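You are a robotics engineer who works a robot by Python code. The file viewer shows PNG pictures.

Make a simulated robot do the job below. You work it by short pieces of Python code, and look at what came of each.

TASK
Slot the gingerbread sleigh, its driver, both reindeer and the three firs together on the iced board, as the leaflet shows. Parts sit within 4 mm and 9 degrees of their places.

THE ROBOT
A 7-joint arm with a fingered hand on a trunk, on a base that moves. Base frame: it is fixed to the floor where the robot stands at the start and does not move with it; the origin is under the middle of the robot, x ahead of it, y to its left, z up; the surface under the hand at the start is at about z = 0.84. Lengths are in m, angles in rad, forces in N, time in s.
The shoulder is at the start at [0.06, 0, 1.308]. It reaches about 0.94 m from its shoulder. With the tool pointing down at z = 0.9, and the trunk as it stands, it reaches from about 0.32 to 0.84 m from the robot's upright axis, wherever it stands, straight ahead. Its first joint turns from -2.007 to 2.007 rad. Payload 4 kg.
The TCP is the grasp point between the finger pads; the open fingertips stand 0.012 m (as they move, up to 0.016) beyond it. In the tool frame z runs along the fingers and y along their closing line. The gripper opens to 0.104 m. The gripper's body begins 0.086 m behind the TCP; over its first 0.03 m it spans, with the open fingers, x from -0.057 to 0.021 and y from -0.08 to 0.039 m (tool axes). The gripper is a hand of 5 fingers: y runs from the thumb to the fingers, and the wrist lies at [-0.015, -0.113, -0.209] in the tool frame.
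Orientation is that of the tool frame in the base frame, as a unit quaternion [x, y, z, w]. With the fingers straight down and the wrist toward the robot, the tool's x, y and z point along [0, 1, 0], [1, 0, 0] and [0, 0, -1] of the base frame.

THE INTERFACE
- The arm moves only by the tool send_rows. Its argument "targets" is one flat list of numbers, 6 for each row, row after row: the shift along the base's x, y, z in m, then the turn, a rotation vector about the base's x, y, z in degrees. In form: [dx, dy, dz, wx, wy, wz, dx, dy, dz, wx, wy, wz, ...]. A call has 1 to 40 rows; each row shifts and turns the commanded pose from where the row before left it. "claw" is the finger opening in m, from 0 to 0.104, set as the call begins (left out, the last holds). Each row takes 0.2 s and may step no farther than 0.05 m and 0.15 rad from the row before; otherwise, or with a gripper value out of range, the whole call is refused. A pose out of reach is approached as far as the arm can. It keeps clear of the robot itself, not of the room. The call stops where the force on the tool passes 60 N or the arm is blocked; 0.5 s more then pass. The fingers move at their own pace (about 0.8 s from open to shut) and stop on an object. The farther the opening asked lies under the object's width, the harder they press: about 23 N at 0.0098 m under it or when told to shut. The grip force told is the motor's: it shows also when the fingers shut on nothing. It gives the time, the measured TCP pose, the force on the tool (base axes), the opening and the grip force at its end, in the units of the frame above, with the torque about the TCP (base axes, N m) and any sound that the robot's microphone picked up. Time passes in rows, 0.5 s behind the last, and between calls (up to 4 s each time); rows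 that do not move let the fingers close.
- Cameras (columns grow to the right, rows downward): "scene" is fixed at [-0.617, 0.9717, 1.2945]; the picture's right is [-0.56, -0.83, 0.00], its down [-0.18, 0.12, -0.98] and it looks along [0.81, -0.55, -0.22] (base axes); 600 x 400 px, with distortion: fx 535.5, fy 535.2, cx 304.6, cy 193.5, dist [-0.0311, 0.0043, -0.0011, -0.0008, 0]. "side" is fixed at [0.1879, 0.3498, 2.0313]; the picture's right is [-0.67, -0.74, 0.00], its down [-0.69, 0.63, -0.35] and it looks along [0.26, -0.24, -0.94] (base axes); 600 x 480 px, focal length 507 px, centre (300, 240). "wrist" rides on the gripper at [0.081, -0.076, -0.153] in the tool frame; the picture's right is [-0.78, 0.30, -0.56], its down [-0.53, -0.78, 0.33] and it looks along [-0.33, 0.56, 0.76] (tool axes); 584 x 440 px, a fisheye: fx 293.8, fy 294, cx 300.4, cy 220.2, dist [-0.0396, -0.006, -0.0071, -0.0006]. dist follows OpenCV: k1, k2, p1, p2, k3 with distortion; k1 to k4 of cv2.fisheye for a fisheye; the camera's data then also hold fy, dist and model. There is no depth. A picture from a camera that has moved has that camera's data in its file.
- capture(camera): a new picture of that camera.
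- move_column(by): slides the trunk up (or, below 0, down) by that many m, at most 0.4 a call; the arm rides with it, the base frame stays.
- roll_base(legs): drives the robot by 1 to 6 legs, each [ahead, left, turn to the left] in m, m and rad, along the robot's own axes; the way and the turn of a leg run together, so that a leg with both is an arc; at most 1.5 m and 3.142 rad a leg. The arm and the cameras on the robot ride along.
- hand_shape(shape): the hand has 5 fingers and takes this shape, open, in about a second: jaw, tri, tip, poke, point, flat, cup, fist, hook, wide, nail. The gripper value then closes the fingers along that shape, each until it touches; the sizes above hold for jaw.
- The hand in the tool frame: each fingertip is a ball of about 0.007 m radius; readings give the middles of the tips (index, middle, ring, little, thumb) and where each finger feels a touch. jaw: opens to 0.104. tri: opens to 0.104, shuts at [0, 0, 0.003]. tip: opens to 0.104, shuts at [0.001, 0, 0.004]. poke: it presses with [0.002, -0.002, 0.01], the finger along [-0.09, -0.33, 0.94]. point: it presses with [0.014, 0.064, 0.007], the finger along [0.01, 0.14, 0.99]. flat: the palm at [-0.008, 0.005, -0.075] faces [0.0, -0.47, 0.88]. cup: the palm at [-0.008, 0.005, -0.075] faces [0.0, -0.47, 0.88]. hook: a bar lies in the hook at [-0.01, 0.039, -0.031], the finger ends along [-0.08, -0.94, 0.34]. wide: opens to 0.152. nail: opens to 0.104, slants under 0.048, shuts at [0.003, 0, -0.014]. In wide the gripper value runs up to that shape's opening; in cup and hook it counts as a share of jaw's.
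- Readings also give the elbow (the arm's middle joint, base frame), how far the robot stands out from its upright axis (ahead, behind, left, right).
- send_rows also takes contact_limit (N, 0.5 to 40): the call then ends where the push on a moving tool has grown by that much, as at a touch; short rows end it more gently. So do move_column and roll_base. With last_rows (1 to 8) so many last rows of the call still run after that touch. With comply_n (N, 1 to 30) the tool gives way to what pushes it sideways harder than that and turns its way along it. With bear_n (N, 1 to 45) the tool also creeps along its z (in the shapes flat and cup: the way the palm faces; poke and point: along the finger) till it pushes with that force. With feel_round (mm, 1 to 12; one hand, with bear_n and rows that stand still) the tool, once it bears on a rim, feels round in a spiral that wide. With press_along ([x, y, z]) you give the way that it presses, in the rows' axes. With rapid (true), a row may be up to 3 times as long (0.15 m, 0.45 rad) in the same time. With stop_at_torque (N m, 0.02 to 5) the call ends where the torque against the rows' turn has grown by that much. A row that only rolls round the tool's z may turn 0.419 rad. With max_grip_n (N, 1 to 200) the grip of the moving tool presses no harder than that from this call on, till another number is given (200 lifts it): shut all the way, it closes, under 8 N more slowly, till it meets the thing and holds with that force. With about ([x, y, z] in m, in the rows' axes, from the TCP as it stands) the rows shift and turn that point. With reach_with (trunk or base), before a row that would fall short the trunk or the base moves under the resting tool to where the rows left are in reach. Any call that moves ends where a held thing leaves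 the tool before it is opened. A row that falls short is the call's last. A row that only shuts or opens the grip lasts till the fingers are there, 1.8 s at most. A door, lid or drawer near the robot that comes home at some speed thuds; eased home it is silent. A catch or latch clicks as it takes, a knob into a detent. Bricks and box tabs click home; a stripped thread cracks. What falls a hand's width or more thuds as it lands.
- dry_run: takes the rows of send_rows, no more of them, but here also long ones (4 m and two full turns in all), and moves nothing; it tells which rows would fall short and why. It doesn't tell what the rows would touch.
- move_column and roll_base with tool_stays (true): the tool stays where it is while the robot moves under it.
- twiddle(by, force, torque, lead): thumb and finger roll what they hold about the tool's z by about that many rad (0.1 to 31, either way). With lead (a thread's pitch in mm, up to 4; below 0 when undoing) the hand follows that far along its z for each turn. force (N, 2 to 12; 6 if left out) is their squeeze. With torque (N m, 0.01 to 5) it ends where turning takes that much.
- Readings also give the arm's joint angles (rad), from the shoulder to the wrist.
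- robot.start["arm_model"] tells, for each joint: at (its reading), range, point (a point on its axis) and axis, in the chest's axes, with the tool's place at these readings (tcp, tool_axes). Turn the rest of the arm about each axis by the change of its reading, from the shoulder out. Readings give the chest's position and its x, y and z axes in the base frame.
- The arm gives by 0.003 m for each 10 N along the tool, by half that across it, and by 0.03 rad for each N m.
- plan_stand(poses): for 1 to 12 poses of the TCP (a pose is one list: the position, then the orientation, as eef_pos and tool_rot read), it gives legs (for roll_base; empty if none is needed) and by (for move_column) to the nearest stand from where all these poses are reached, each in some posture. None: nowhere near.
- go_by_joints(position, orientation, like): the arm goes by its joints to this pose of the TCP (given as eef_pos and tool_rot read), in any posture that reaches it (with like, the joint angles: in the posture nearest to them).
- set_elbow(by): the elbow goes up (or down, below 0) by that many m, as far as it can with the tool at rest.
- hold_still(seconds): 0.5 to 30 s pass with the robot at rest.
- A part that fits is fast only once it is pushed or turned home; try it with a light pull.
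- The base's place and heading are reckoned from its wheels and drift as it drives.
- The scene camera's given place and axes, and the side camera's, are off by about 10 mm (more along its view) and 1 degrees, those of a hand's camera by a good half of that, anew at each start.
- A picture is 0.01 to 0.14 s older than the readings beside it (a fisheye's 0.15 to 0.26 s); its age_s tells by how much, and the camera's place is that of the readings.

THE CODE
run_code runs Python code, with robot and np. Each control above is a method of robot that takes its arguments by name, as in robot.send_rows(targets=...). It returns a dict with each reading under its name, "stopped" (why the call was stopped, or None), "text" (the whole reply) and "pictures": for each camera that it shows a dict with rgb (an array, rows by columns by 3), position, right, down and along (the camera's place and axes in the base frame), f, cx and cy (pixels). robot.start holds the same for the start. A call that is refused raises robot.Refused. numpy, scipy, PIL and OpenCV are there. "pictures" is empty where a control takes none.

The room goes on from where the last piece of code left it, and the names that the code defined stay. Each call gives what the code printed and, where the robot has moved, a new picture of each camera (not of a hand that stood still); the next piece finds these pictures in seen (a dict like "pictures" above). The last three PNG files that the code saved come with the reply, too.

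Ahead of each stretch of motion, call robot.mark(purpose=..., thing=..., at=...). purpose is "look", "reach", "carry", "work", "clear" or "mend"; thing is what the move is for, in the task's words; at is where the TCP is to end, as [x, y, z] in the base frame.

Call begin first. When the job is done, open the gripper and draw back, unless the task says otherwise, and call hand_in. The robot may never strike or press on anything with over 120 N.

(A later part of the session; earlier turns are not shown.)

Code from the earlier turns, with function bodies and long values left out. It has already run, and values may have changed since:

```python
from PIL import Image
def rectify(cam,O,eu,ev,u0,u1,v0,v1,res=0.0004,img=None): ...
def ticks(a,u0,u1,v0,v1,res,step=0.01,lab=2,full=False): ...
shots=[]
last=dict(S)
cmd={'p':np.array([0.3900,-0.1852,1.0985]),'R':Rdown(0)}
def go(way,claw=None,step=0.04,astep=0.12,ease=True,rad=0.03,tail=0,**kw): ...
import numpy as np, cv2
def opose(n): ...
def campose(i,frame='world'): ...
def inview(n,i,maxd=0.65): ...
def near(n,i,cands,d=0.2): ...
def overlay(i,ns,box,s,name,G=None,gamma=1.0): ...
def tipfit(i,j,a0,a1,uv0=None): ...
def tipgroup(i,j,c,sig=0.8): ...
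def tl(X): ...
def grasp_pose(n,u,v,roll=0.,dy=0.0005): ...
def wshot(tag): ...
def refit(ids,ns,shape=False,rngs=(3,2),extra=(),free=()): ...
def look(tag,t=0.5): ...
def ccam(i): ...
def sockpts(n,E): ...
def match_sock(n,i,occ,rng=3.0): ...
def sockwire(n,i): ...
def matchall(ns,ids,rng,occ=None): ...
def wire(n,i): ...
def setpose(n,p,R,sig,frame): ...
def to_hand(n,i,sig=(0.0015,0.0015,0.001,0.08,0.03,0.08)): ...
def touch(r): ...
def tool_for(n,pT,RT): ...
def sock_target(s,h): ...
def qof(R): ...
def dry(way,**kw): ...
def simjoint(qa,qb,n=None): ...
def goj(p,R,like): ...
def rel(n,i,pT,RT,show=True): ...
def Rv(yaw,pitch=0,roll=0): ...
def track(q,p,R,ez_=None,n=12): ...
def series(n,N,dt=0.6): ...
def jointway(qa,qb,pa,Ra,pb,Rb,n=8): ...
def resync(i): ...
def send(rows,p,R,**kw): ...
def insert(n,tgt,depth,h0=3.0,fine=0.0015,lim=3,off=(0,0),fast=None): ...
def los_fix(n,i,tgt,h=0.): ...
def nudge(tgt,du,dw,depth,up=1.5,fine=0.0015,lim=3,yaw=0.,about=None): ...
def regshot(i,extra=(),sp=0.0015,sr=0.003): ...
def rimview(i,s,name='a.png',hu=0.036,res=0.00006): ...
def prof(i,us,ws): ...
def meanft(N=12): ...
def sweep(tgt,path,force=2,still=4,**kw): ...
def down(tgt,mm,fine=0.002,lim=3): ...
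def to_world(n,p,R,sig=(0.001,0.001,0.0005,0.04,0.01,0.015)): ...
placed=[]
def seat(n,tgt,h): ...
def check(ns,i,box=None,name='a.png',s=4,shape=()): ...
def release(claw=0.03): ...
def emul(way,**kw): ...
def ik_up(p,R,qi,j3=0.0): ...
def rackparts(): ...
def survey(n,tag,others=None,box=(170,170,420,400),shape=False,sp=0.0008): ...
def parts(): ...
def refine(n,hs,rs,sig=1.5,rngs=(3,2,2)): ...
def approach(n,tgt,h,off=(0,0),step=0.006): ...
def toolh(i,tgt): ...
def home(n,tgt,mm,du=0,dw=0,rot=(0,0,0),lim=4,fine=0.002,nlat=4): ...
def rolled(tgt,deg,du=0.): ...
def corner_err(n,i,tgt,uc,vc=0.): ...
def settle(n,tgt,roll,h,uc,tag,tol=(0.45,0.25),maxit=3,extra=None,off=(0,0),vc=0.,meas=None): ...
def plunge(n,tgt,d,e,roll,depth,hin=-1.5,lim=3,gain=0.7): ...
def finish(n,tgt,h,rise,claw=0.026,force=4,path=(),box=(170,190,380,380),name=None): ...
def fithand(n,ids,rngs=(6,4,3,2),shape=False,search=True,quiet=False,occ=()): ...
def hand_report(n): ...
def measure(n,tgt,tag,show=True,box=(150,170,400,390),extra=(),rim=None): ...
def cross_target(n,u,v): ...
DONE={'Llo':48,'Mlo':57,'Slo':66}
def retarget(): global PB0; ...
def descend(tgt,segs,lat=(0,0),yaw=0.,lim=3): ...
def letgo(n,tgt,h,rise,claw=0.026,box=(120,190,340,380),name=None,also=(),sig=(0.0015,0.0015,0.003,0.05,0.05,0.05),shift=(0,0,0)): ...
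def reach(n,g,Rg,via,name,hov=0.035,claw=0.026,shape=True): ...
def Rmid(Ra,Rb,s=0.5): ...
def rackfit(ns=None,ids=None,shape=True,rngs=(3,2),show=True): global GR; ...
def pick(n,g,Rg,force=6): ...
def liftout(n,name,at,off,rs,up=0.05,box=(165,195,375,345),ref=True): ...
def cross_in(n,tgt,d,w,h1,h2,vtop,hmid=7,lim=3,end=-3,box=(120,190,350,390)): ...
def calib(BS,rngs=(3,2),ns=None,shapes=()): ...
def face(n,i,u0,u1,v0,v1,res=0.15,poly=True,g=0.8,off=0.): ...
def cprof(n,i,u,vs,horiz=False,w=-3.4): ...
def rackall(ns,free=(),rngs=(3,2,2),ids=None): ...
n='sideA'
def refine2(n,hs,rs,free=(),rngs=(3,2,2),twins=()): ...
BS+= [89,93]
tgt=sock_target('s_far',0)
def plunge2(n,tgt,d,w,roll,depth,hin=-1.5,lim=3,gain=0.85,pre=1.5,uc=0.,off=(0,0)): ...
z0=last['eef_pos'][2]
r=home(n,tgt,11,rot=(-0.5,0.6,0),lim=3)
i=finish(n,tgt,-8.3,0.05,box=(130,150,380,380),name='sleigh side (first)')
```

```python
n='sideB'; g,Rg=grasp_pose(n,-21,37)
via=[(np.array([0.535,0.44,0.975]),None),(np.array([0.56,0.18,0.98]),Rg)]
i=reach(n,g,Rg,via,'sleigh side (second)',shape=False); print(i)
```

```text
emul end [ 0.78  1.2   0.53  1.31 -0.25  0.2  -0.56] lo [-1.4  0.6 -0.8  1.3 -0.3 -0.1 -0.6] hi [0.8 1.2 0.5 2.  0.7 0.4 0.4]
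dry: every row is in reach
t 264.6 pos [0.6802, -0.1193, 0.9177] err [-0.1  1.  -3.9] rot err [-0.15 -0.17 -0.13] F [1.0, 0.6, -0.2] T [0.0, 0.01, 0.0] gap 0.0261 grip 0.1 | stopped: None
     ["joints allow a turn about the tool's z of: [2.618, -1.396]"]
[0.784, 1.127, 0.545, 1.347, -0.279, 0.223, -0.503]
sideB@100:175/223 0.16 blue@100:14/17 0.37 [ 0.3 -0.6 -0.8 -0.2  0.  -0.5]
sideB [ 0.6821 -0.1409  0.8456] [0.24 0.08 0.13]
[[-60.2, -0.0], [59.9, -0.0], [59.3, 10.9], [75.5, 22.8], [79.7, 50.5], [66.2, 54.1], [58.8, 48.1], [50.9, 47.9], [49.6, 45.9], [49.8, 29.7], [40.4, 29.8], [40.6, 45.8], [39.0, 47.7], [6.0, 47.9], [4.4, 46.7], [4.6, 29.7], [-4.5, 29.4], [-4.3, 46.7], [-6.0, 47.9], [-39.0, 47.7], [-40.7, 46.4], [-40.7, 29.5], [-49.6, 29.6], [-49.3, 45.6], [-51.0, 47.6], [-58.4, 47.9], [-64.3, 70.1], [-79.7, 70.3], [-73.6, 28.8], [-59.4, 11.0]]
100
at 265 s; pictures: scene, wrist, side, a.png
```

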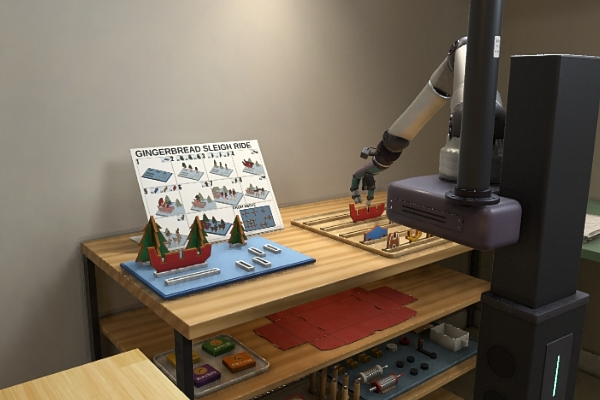

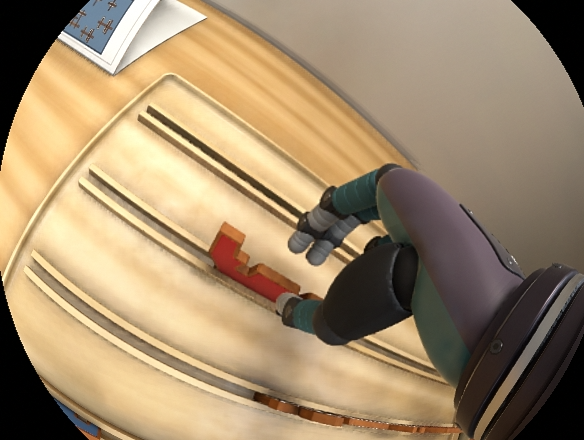

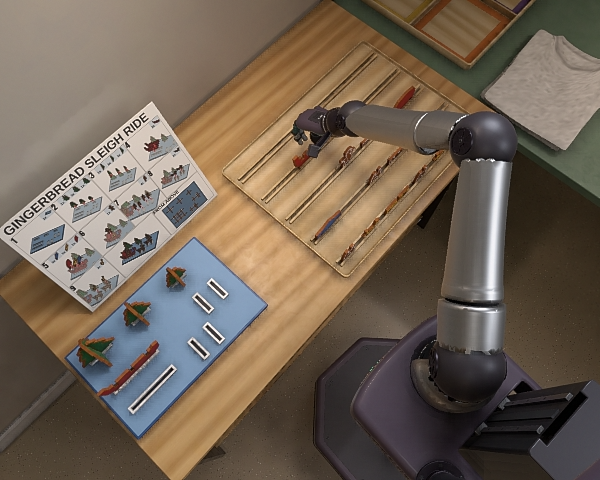

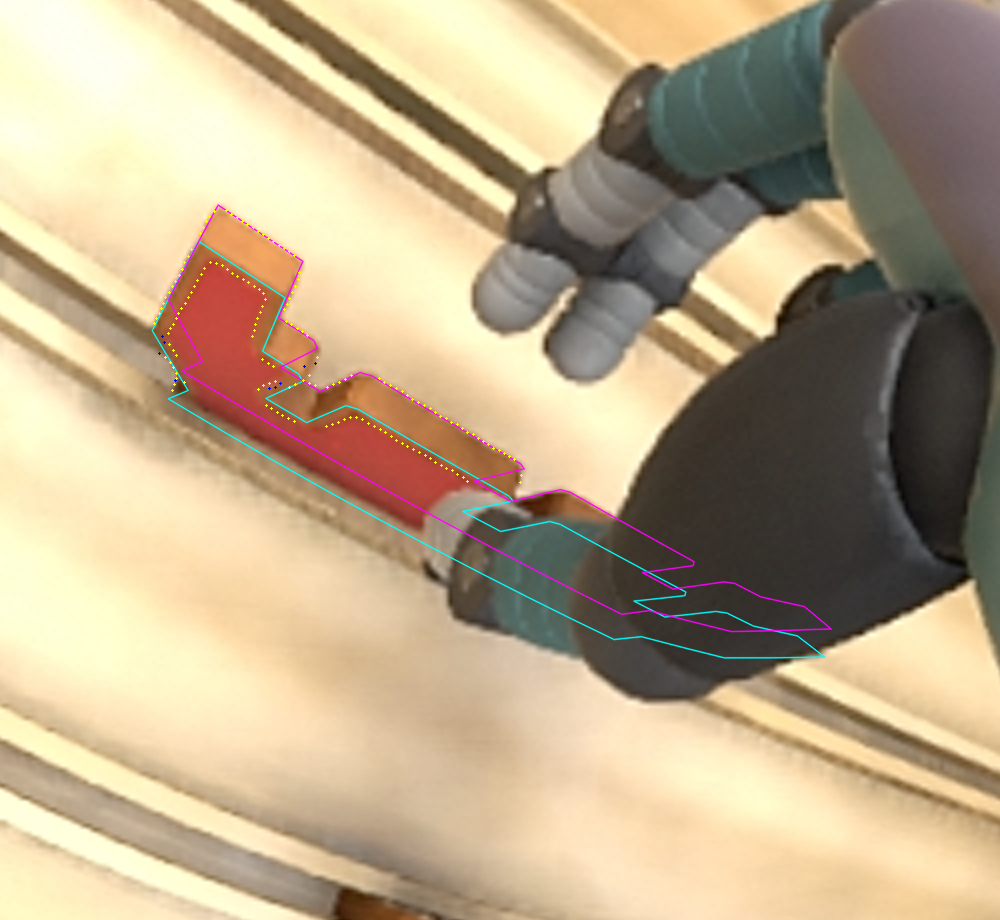

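```python
g,Rg=grasp_pose(n,-21,37)
i=pick(n,g,Rg); print(i,touch(last))
tgt=sock_target('s_near',0)
if i: i=liftout(n,'sleigh side (second)',tgt[0]+tgt[1]@np.array([-0.021,0,0.031]),[-0.015,0.05,0.085],None,up=0.045,box=(170,180,380,350),ref=False)
```

```text
t 266.2 pos [0.6793, -0.1194, 0.8879] err [-1.   0.6  1.2] rot err [-0.08  0.08  0.03] F [-0.4, 0.4, -0.8] T [0.01, -0.01, 0.0] gap 0.0261 grip 0.1 | stopped: None
     ["joints allow a turn about the tool's z of: [2.443, -1.396]"]
t 268.1 pos [0.6794, -0.1195, 0.8878] err [-0.9  0.5  1.1] rot err [-0.08  0.08  0.03] F [-1.0, 0.7, -0.2] T [-0.01, -0.03, 0.04] gap 0.0018 grip 5.8 | stopped: None
     ['mean force: [0.29, -0.16, 0.2]', 'touch: [[0.0075, 0.0022, 0.0042], [-0.0079, 0.0025, 0.0046], -, -, [0.0003, -0.0057, 0.0028]]', "joints allow a turn about the tool's z of: [2.443, -1.396]"]
sideB in tool [-21.9   0.4  42.8] turned [0. 0. 0.] pinch at [-22.   -0.7  38.7]
101 ['touch: [[0.0079, 0.0014, 0.0038], [-0.0083, 0.0021, 0.0046], -, -, [0.0004, -0.0046, 0.0035]]']
t 270.4 pos [0.6641, -0.0712, 0.9752] err [-0.4 -2.1  1.8] rot err [ 0.02  0.07 -0.13] F [0.6, -0.2, -0.6] T [-0.02, -0.02, 0.0] gap 0.0017 grip 5.9 | stopped: None
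     ['touch: [[0.009, 0.003, 0.0037], [-0.0081, 0.0017, 0.0039], -, -, [0.0004, -0.0058, 0.0036]]', "joints allow a turn about the tool's z of: [2.793, -1.92]"]
sideB in tool [-19.3  -2.8  42. ] turned [-1.2  3.3 -0.5] pinch at [-21.6   1.5  36.8]
    sideB@102:302/433 0.16
['touch: [[0.0094, 0.0017, 0.0037], [-0.0076, 0.0022, 0.0037], -, -, [0.0007, -0.0051, 0.0028]]']
at 271 s; pictures: scene, wrist, side, a.png
```

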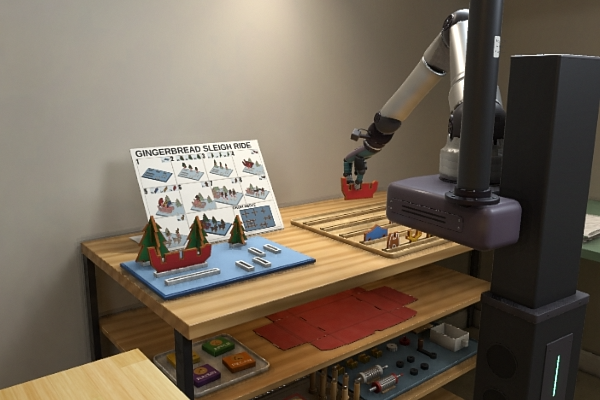

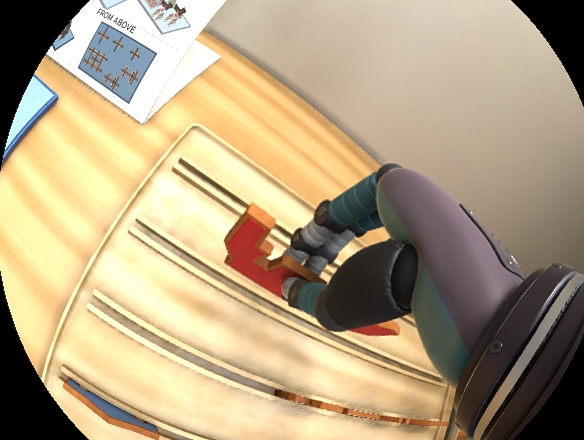

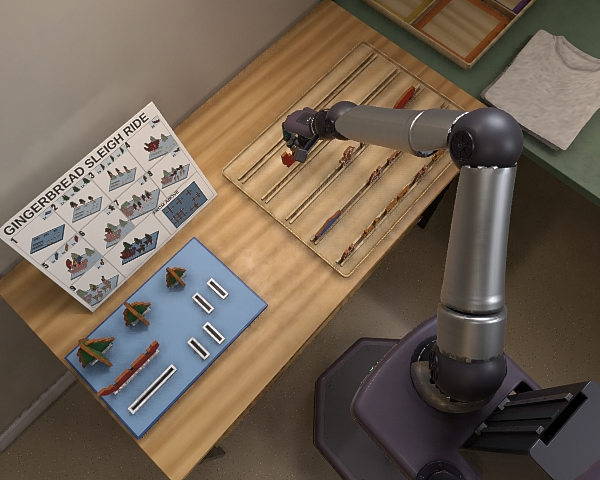

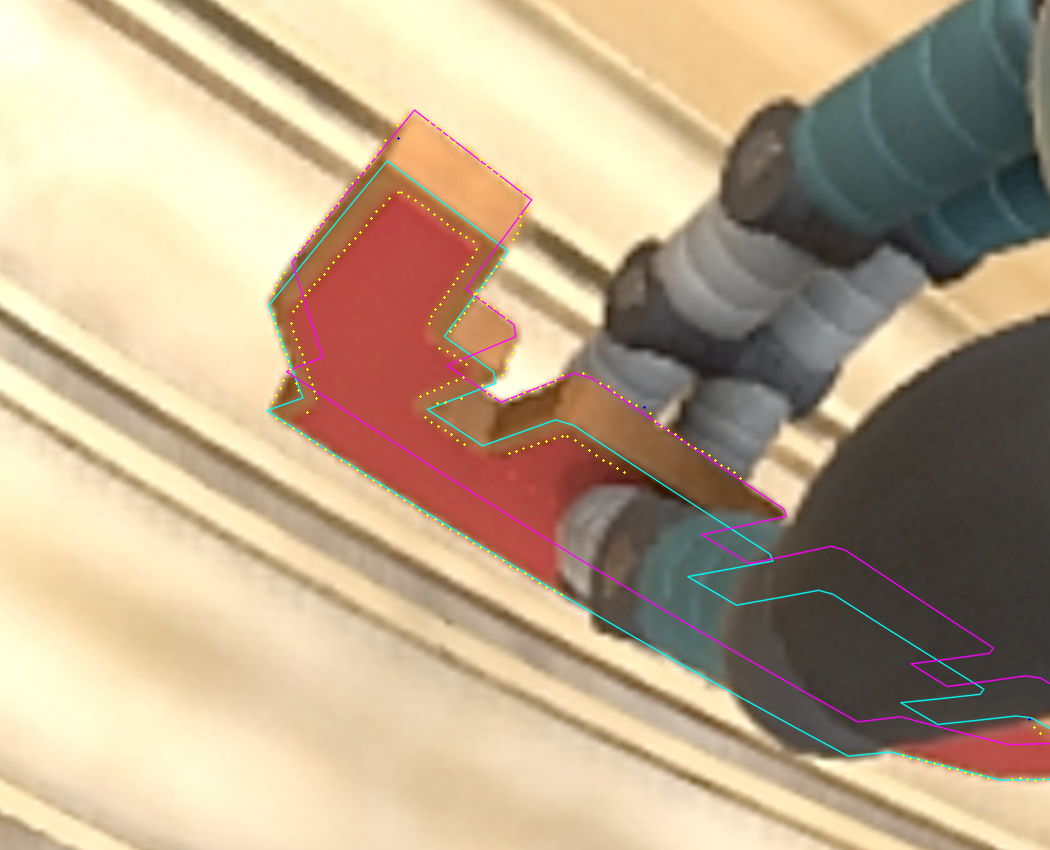

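```python
a,A=tool_for(n,tgt[0]+tgt[1]@np.array([0,-0.001,0.016]),rolled(tgt,-2.5))
way=[(np.array([0.53,0.16,0.975]),Rmid(cmd['R'],A,0.4)),(np.array([a[0]+0.002,0.47,0.962]),A),(a+[0,0,0.018],A),(a,A)]
emul(way,rad=0.05)
if dry(way,rad=0.05):
    r=go(way,rad=0.05); print(r['joint angles'])
    i,d,w=measure(n,tgt,n+'_hover',extra=placed,box=(170,160,420,380)); print(corner_err(n,i,tgt,-60),corner_err(n,i,tgt,60))
```

```text
emul end [-1.63  1.4  -1.1   1.35  0.81  0.58  0.56] lo [-1.6  0.6 -1.1  1.4 -0.2 -0.2 -0.4] hi [0.7 1.4 0.5 2.1 0.9 0.6 0.6]
dry: every row is in reach
t 276.0 pos [0.4744, 0.5624, 0.9213] err [ 2.1 -0.9  3. ] rot err [ 0.26 -0.05 -0.07] F [-0.2, -0.4, -1.0] T [0.01, 0.0, 0.01] gap 0.0022 grip 5.7 | stopped: None
     ['touch: [[0.0081, 0.0023, 0.0034], [-0.0088, 0.0017, 0.0034], -, -, [0.0004, -0.0053, 0.0031]]', "joints allow a turn about the tool's z of: [1.396, -2.793]"]
[-1.644, 1.428, -1.14, 1.354, 0.89, 0.606, 0.52]
sideB in tool [-20.1  -3.1  42. ] turned [-1.2  2.3 -1.4] pinch at [-21.8   1.5  37.2]
    sideB@103:308/447 0.20
    board fit 1005 0.17 [-0.2 -0.  -1.4  0.6 -0.9  1. ] tool [-21.73   2.25  57.54]
REL sideB offset u,w,v mm [ 2.46  0.08 17.69] rot deg [ 0.15 -3.23 -0.96]
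[ 2.55977054  1.09354262 14.303276  ] [ 2.35177797 -0.93298383 21.06849188]
at 277 s; pictures: scene, wrist, side, a.png
```

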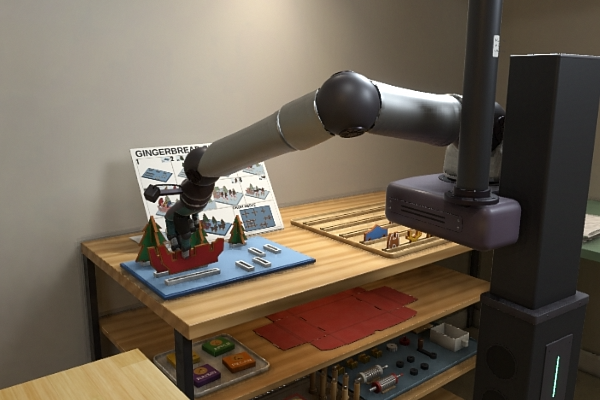

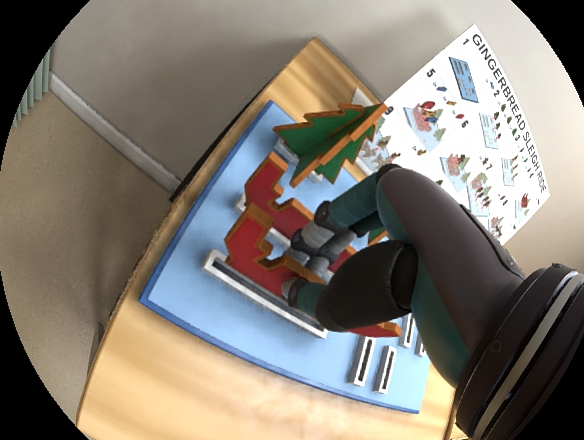

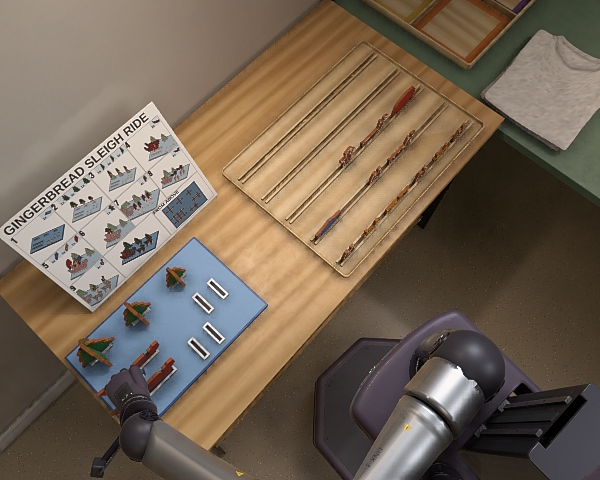

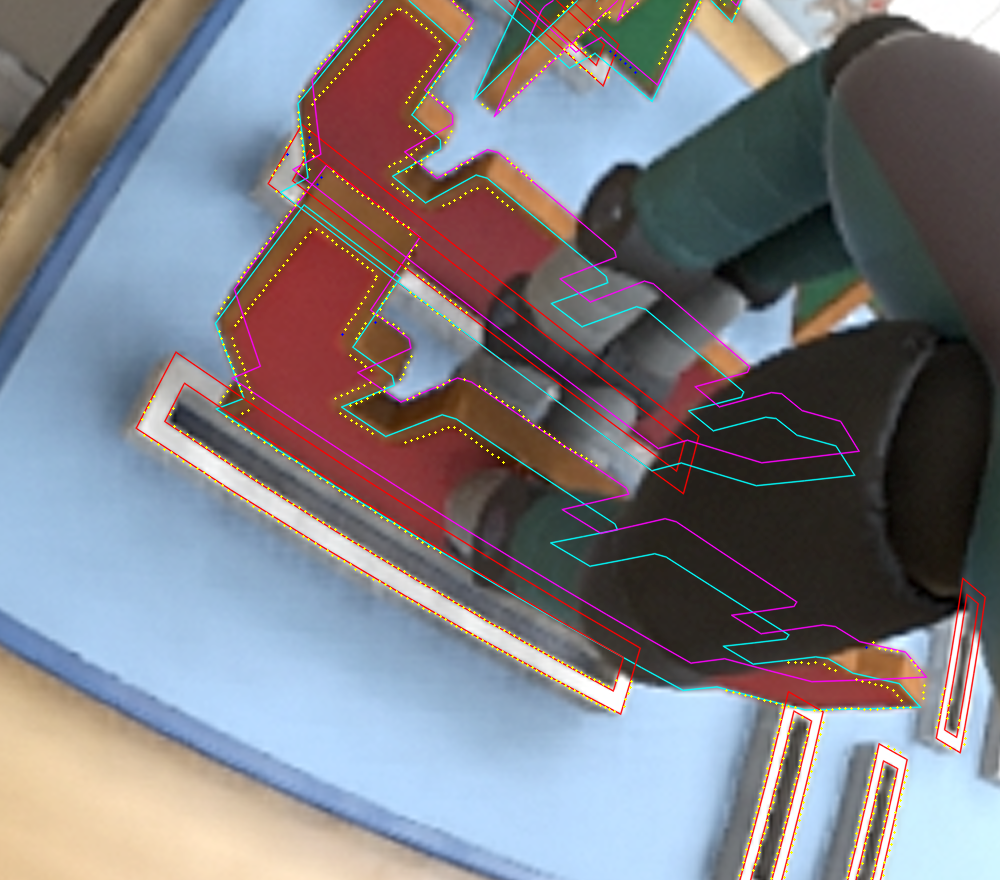

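```python
OFF=(-0.4,-0.7)
i,d,w,e=settle(n,tgt,-1.6,6.0,-60,n+'_near',maxit=1,off=OFF); print(corner_err(n,i,tgt,-60),corner_err(n,i,tgt,60))
overlay(i,[n,'s_near'],(180,190,410,360),5,'a.png',gamma=0.8);
```

```text
t 277.7 pos [0.474, 0.563, 0.9097] err [ 1.4 -0.2  0.7] rot err [-0.55  0.14  0.08] F [-1.1, 0.0, 0.2] T [0.0, 0.0, -0.01] gap 0.0022 grip 5.6 | stopped: None
     ['touch: [[0.0078, 0.0022, 0.0044], [-0.0094, 0.0017, 0.0041], -, -, [0.0003, -0.0052, 0.0028]]', "joints allow a turn about the tool's z of: [1.396, -2.793]"]
sideB in tool [-19.8  -3.   41.6] turned [-0.8  2.5 -1.2] pinch at [-21.6   1.7  36.7]
    sideB@104:299/425 0.22
    board fit 994 0.18 [-0.7  0.4 -0.7  0.9 -1.7  0.2] tool [-23.74   1.56  46.01]
REL sideB offset u,w,v mm [-0.73 -0.36  5.99] rot deg [ 0.28 -1.74  0.18]
   corner [-0.33  0.16  4.17]
[-0.69842136 -0.54221439  4.16719937] [-0.75461943 -0.17335087  7.82073445]
at 278 s; pictures: scene, wrist, side, a.png
```

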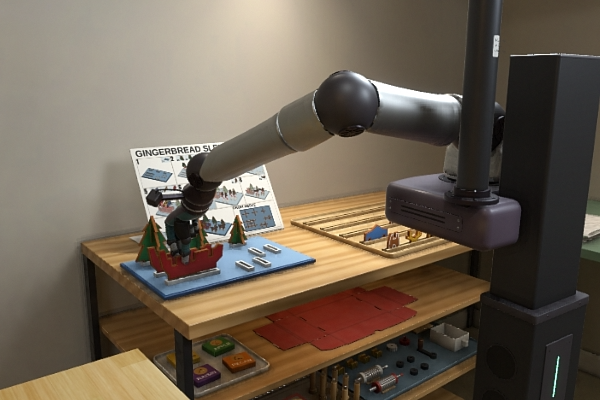

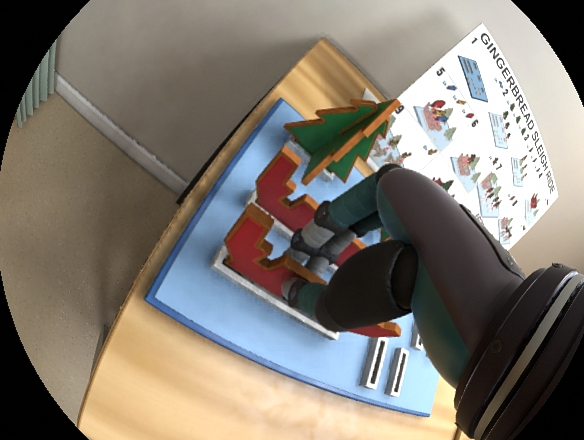

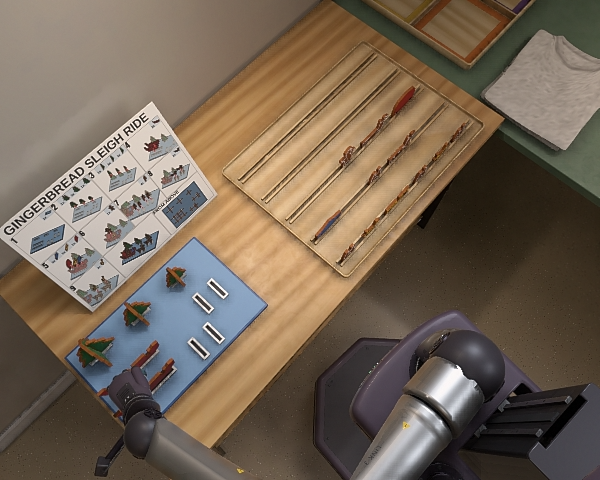

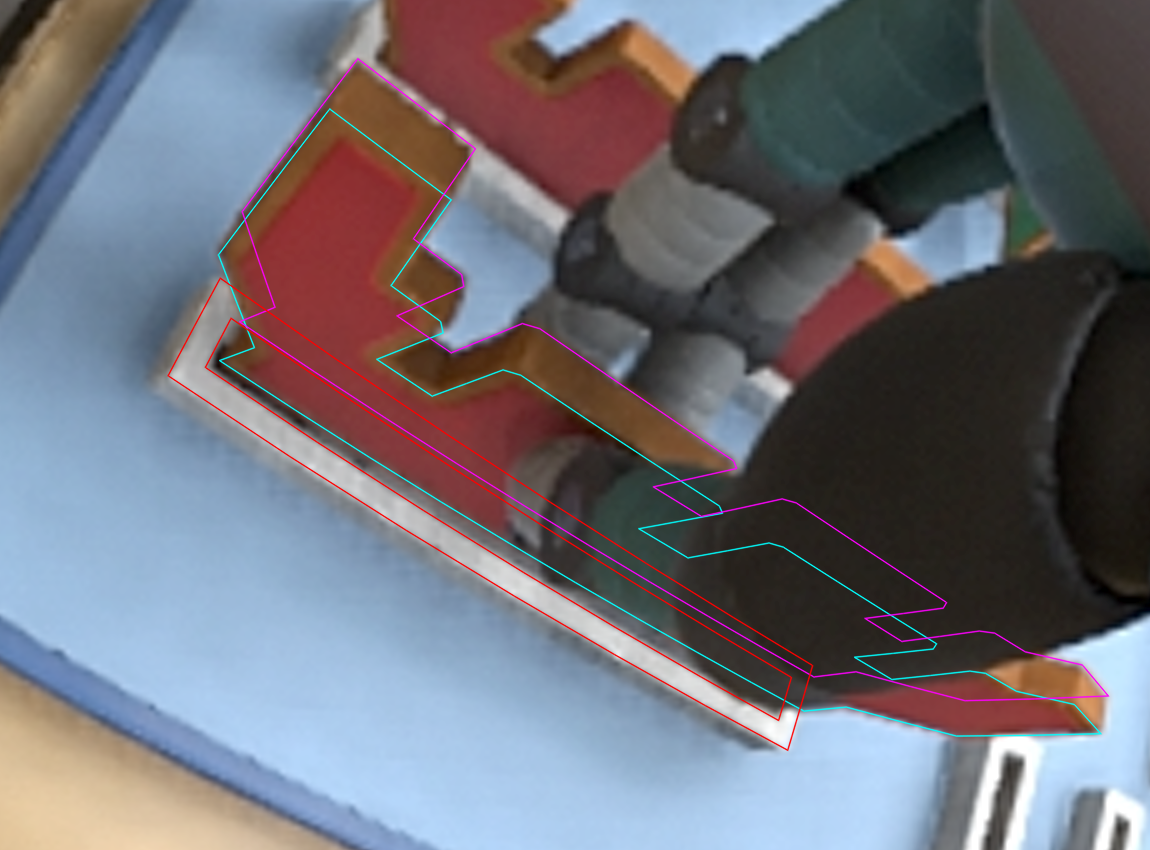

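```python
r,hh=plunge(n,tgt,d,e,-1.6,11,hin=0.0)
if hh>-5:
    i,d,w=measure(n,tgt,n+'_in',extra=placed,box=(170,160,420,380)); rimview(i,'s_near',name='b.png',hu=0.07,res=0.00012)
```

```text
t 281.1 pos [0.472, 0.5629, 0.8963] err [0. 0. 0.] rot err [ 0.13  0.21 -0.12] F [0.7, -1.4, 0.2] T [0.0, -0.01, -0.01] gap 0.0015 grip 6.0 | stopped: stopped in row 12: the force on the tool changed by as much as was asked; the commanded pose now lies on the row's line, as far along as the tool got
     ['touch: [[0.0089, 0.0027, 0.005], [-0.0086, 0.0014, 0.0039], -, -, [0.0002, -0.0051, 0.003]]', "joints allow a turn about the tool's z of: [1.571, -2.793]", "stopped in row 12: the force on the tool changed by as much as was asked; the commanded pose now lies on the row's line, as far along as the tool got"]
   now at about h -7.3
at 281 s; pictures: scene, wrist, side
```

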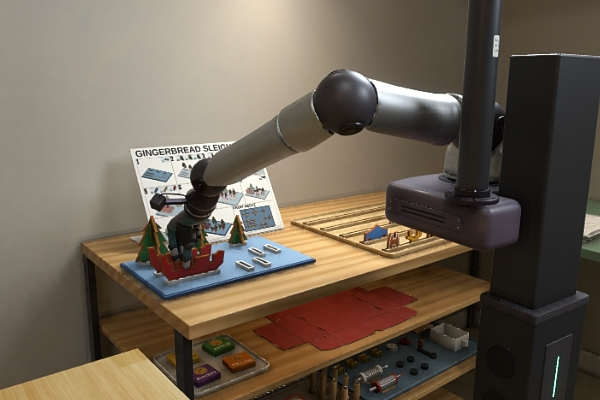

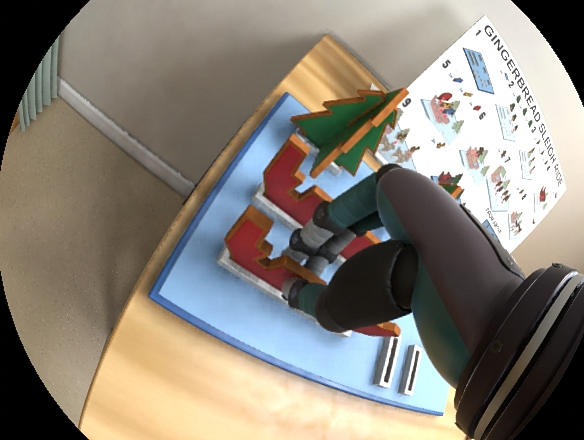

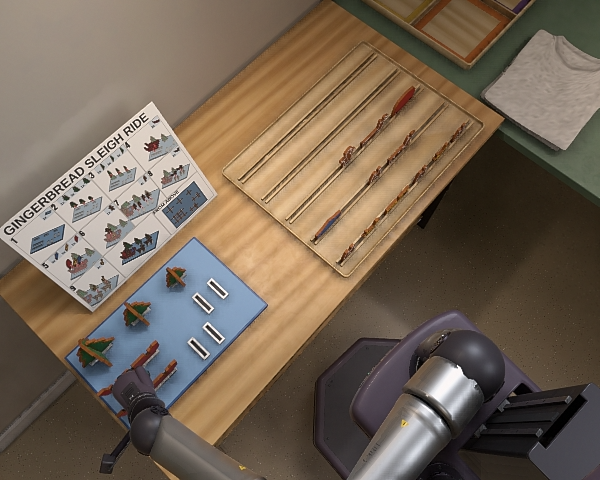

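```python
i=finish(n,tgt,-8.2,0.055,box=(150,150,400,380),name='sleigh side (second)'); DONE[n]=i; BS.append(i)
```

```text
t 281.9 pos [0.4717, 0.5629, 0.8959] err [0. 0. 0.] rot err [ 0.21  0.14 -0.12] F [-0.2, 0.4, 3.3] T [-0.01, -0.04, 0.0] gap 0.0021 grip 6.1 | stopped: None
     ['mean force: [0.85, 0.39, 1.64]', 'touch: [[0.0078, 0.0025, 0.0038], [-0.0075, 0.0012, 0.0038], -, -, [-0.0007, -0.005, 0.0036]]', "joints allow a turn about the tool's z of: [1.571, -2.793]"]
   sank 0.4
t 283.6 pos [0.4717, 0.5608, 0.8952] err [ 0.  -2.1 -0.7] rot err [ 0.13  0.21 -0.12] F [1.3, -0.4, -0.2] T [0.0, -0.02, 0.0] gap 0.0262 grip 0.1 | stopped: None
     ['mean force: [0.53, 0.23, 0.95]', "joints allow a turn about the tool's z of: [1.571, -2.793]"]
t 284.8 pos [0.4703, 0.5608, 0.9505] err [-1.4 -2.1 -0.4] rot err [-0.05  0.37  0.03] F [0.3, 0.0, -0.1] T [0.02, 0.02, 0.0] gap 0.0262 grip 0.1 | stopped: None
     ["joints allow a turn about the tool's z of: [1.571, -2.967]"]
PLACED sideB offset [-0.32  0.6   0.38] rot [0.34 0.08 0.07]
     sideB@105:156/226 0.16
at 285 s; pictures: scene, wrist, side, a.png
```

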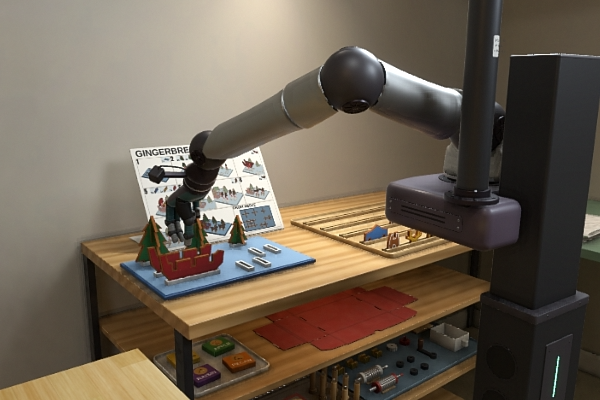

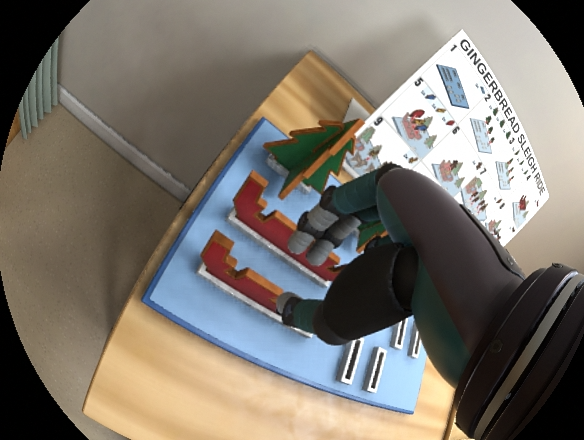

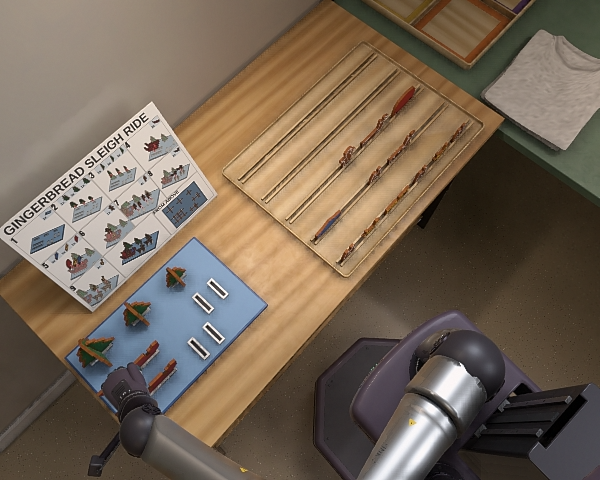

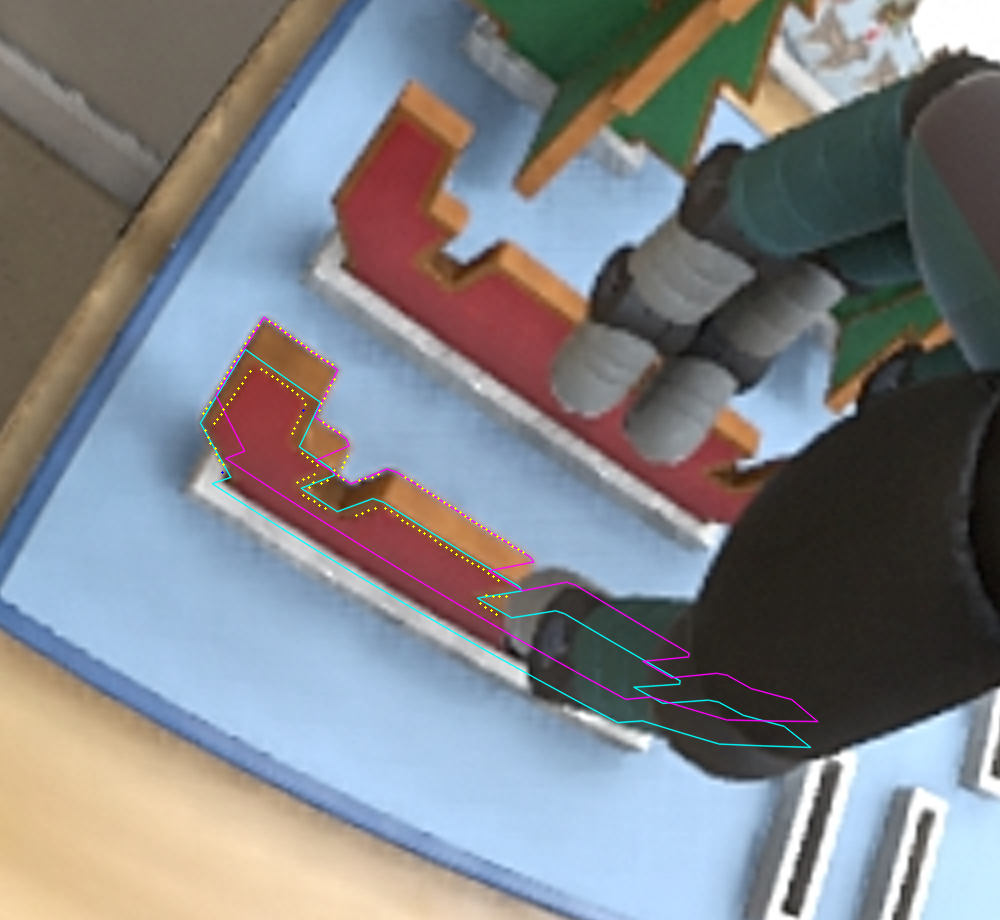

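```python
calib(BS,shapes=())
# leaflet plane from its bottom edge; best wrist shots
pa=np.array([0.727,0.543,0.842]); pb=np.array([0.764,0.125,0.842]); eu=(pb-pa)/np.linalg.norm(pb-pa); nn=np.cross([0,0,1],eu)
def leaf(i,tilt=35,res=0.0004,u0=-0.01,u1=0.43,v0=-0.01,v1=0.31):
    ev=np.array([0,0,1])*np.cos(np.radians(tilt))+nn*np.sin(np.radians(tilt)); return rectify(ccam(i),pa,eu,ev,u0,u1,v0,v1,res)
Image.fromarray(leaf(99)).save('a.png')
cand=[i for i in range(20,106) if shots[i]['cam']=='wrist' and shots[i]['tag'] in('Llo_done','Mlo_done','Slo_done','Slo_hover','Mlo_hover')]
print(cand,[shots[i]['tag'] for i in cand])
Image.fromarray(leaf(48)).save('b.png'); Image.fromarray(leaf(66)).save('c.png')
```

```text
mount [-0.83  1.61  0.07  5.38 -1.59 -5.65] board [0.6316 0.4632 0.8624] [-0.06  0.01  0.64] [4.37 4.27 0.33] median 0.104
   Llo [-0.47 -0.32  0.13] [0.15 0.15 0.15]
   Mlo [-0.47  0.04  0.56] [ 0.15  0.12 -0.4 ]
   Slo [ 0.27  0.38 -0.06] [0.37 0.07 0.52]
   Lup [-0.48  0.57  1.  ] [ 0.21 -0.09  0.19]
   Mup [-0.66 -0.1   1.29] [-0.05  0.18  1.1 ]
   Sup [ 0.19 -0.15 -0.35] [-0.52  0.64  1.8 ]
   sideA [ 0.   -0.05  0.3 ] [0.16 0.08 0.  ]
   sideB [-0.35  0.58  0.38] [0.31 0.08 0.07]
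[48, 52, 57, 61, 66] ['Llo_done', 'Mlo_hover', 'Mlo_done', 'Slo_hover', 'Slo_done']
at 285 s; pictures: a.png, b.png, c.png
```

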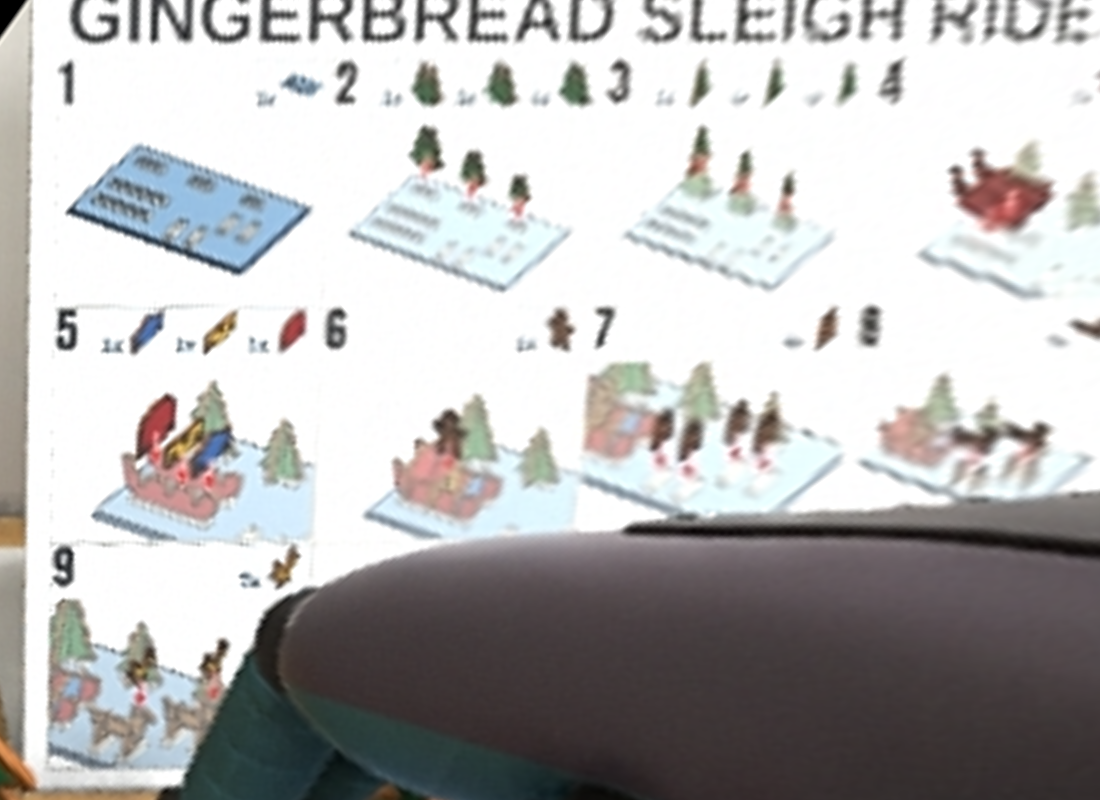

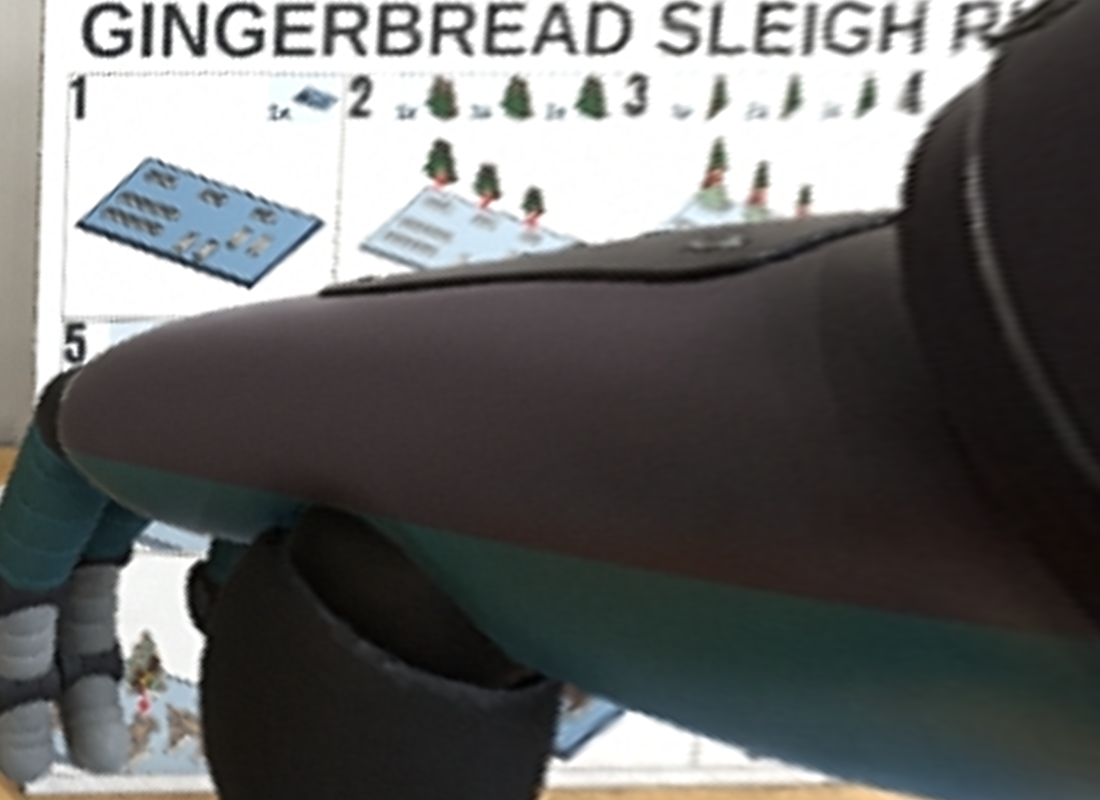

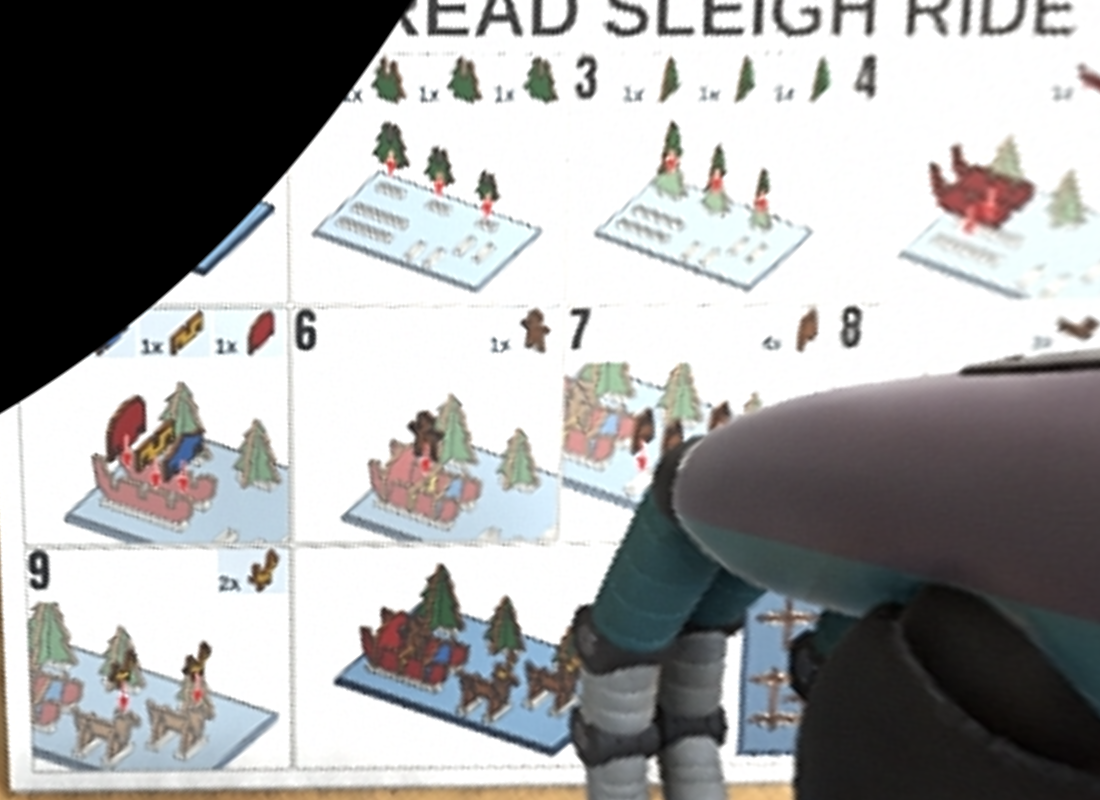

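```python
def rowface(i,k,u0,u1,v0=-3,v1=75,res=0.2,g=0.8):
    p,R=opose('rack'); c,_=campose(i); O_=p+R@np.array([0,0.085*k-0.005-0.00335,0]); cl=(c-O_)@R*1000-[(u0+u1)/2,0,0]
    a=rectify(ccam(i),O_,R[:,0],R[:,2],u0/1000,u1/1000,v0/1000,v1/1000,res/1000)
    a=np.ascontiguousarray((255*(a/255.)**g).astype(np.uint8)); a=ticks(a,u0/1000,u1/1000,v0/1000,v1/1000,res/1000,0.005,2)
    cv2.putText(a,'%d %s'%(i,cl.round(0)),(35,35),0,0.5,(0,0,255),1); return a
for n_ in('blue','leg1','leg2','leg3','leg4','man','bodyA','bodyB'): print(n_,((opose(n_)[0]-opose('rack')[0])@opose('rack')[1]*1000).round(1))
Image.fromarray(np.vstack([np.hstack([rowface(i,2,410,525) for i in ii]) for ii in((82,83),(84,49),(0,51))])).save('a.png')
Image.fromarray(np.vstack([rowface(i,0,0,290,v1=62,res=0.22) for i in (0,1,3,4)])).save('b.png')
Image.fromarray(np.vstack([rowface(i,0,280,530,v1=62,res=0.22) for i in (0,1,3)])).save('c.png')
```

```text
blue [56.4 79.6 -0. ]
leg1 [33. -5.  0.]
leg2 [244.  80.   0.]
leg3 [323.  -5.  -0.]
leg4 [494.  -5.   0.]
man [229. 165.  -0.]
bodyA [335. 165.   0.]
bodyB [345.  80.  -0.]
at 285 s; pictures: a.png, b.png, c.png
```

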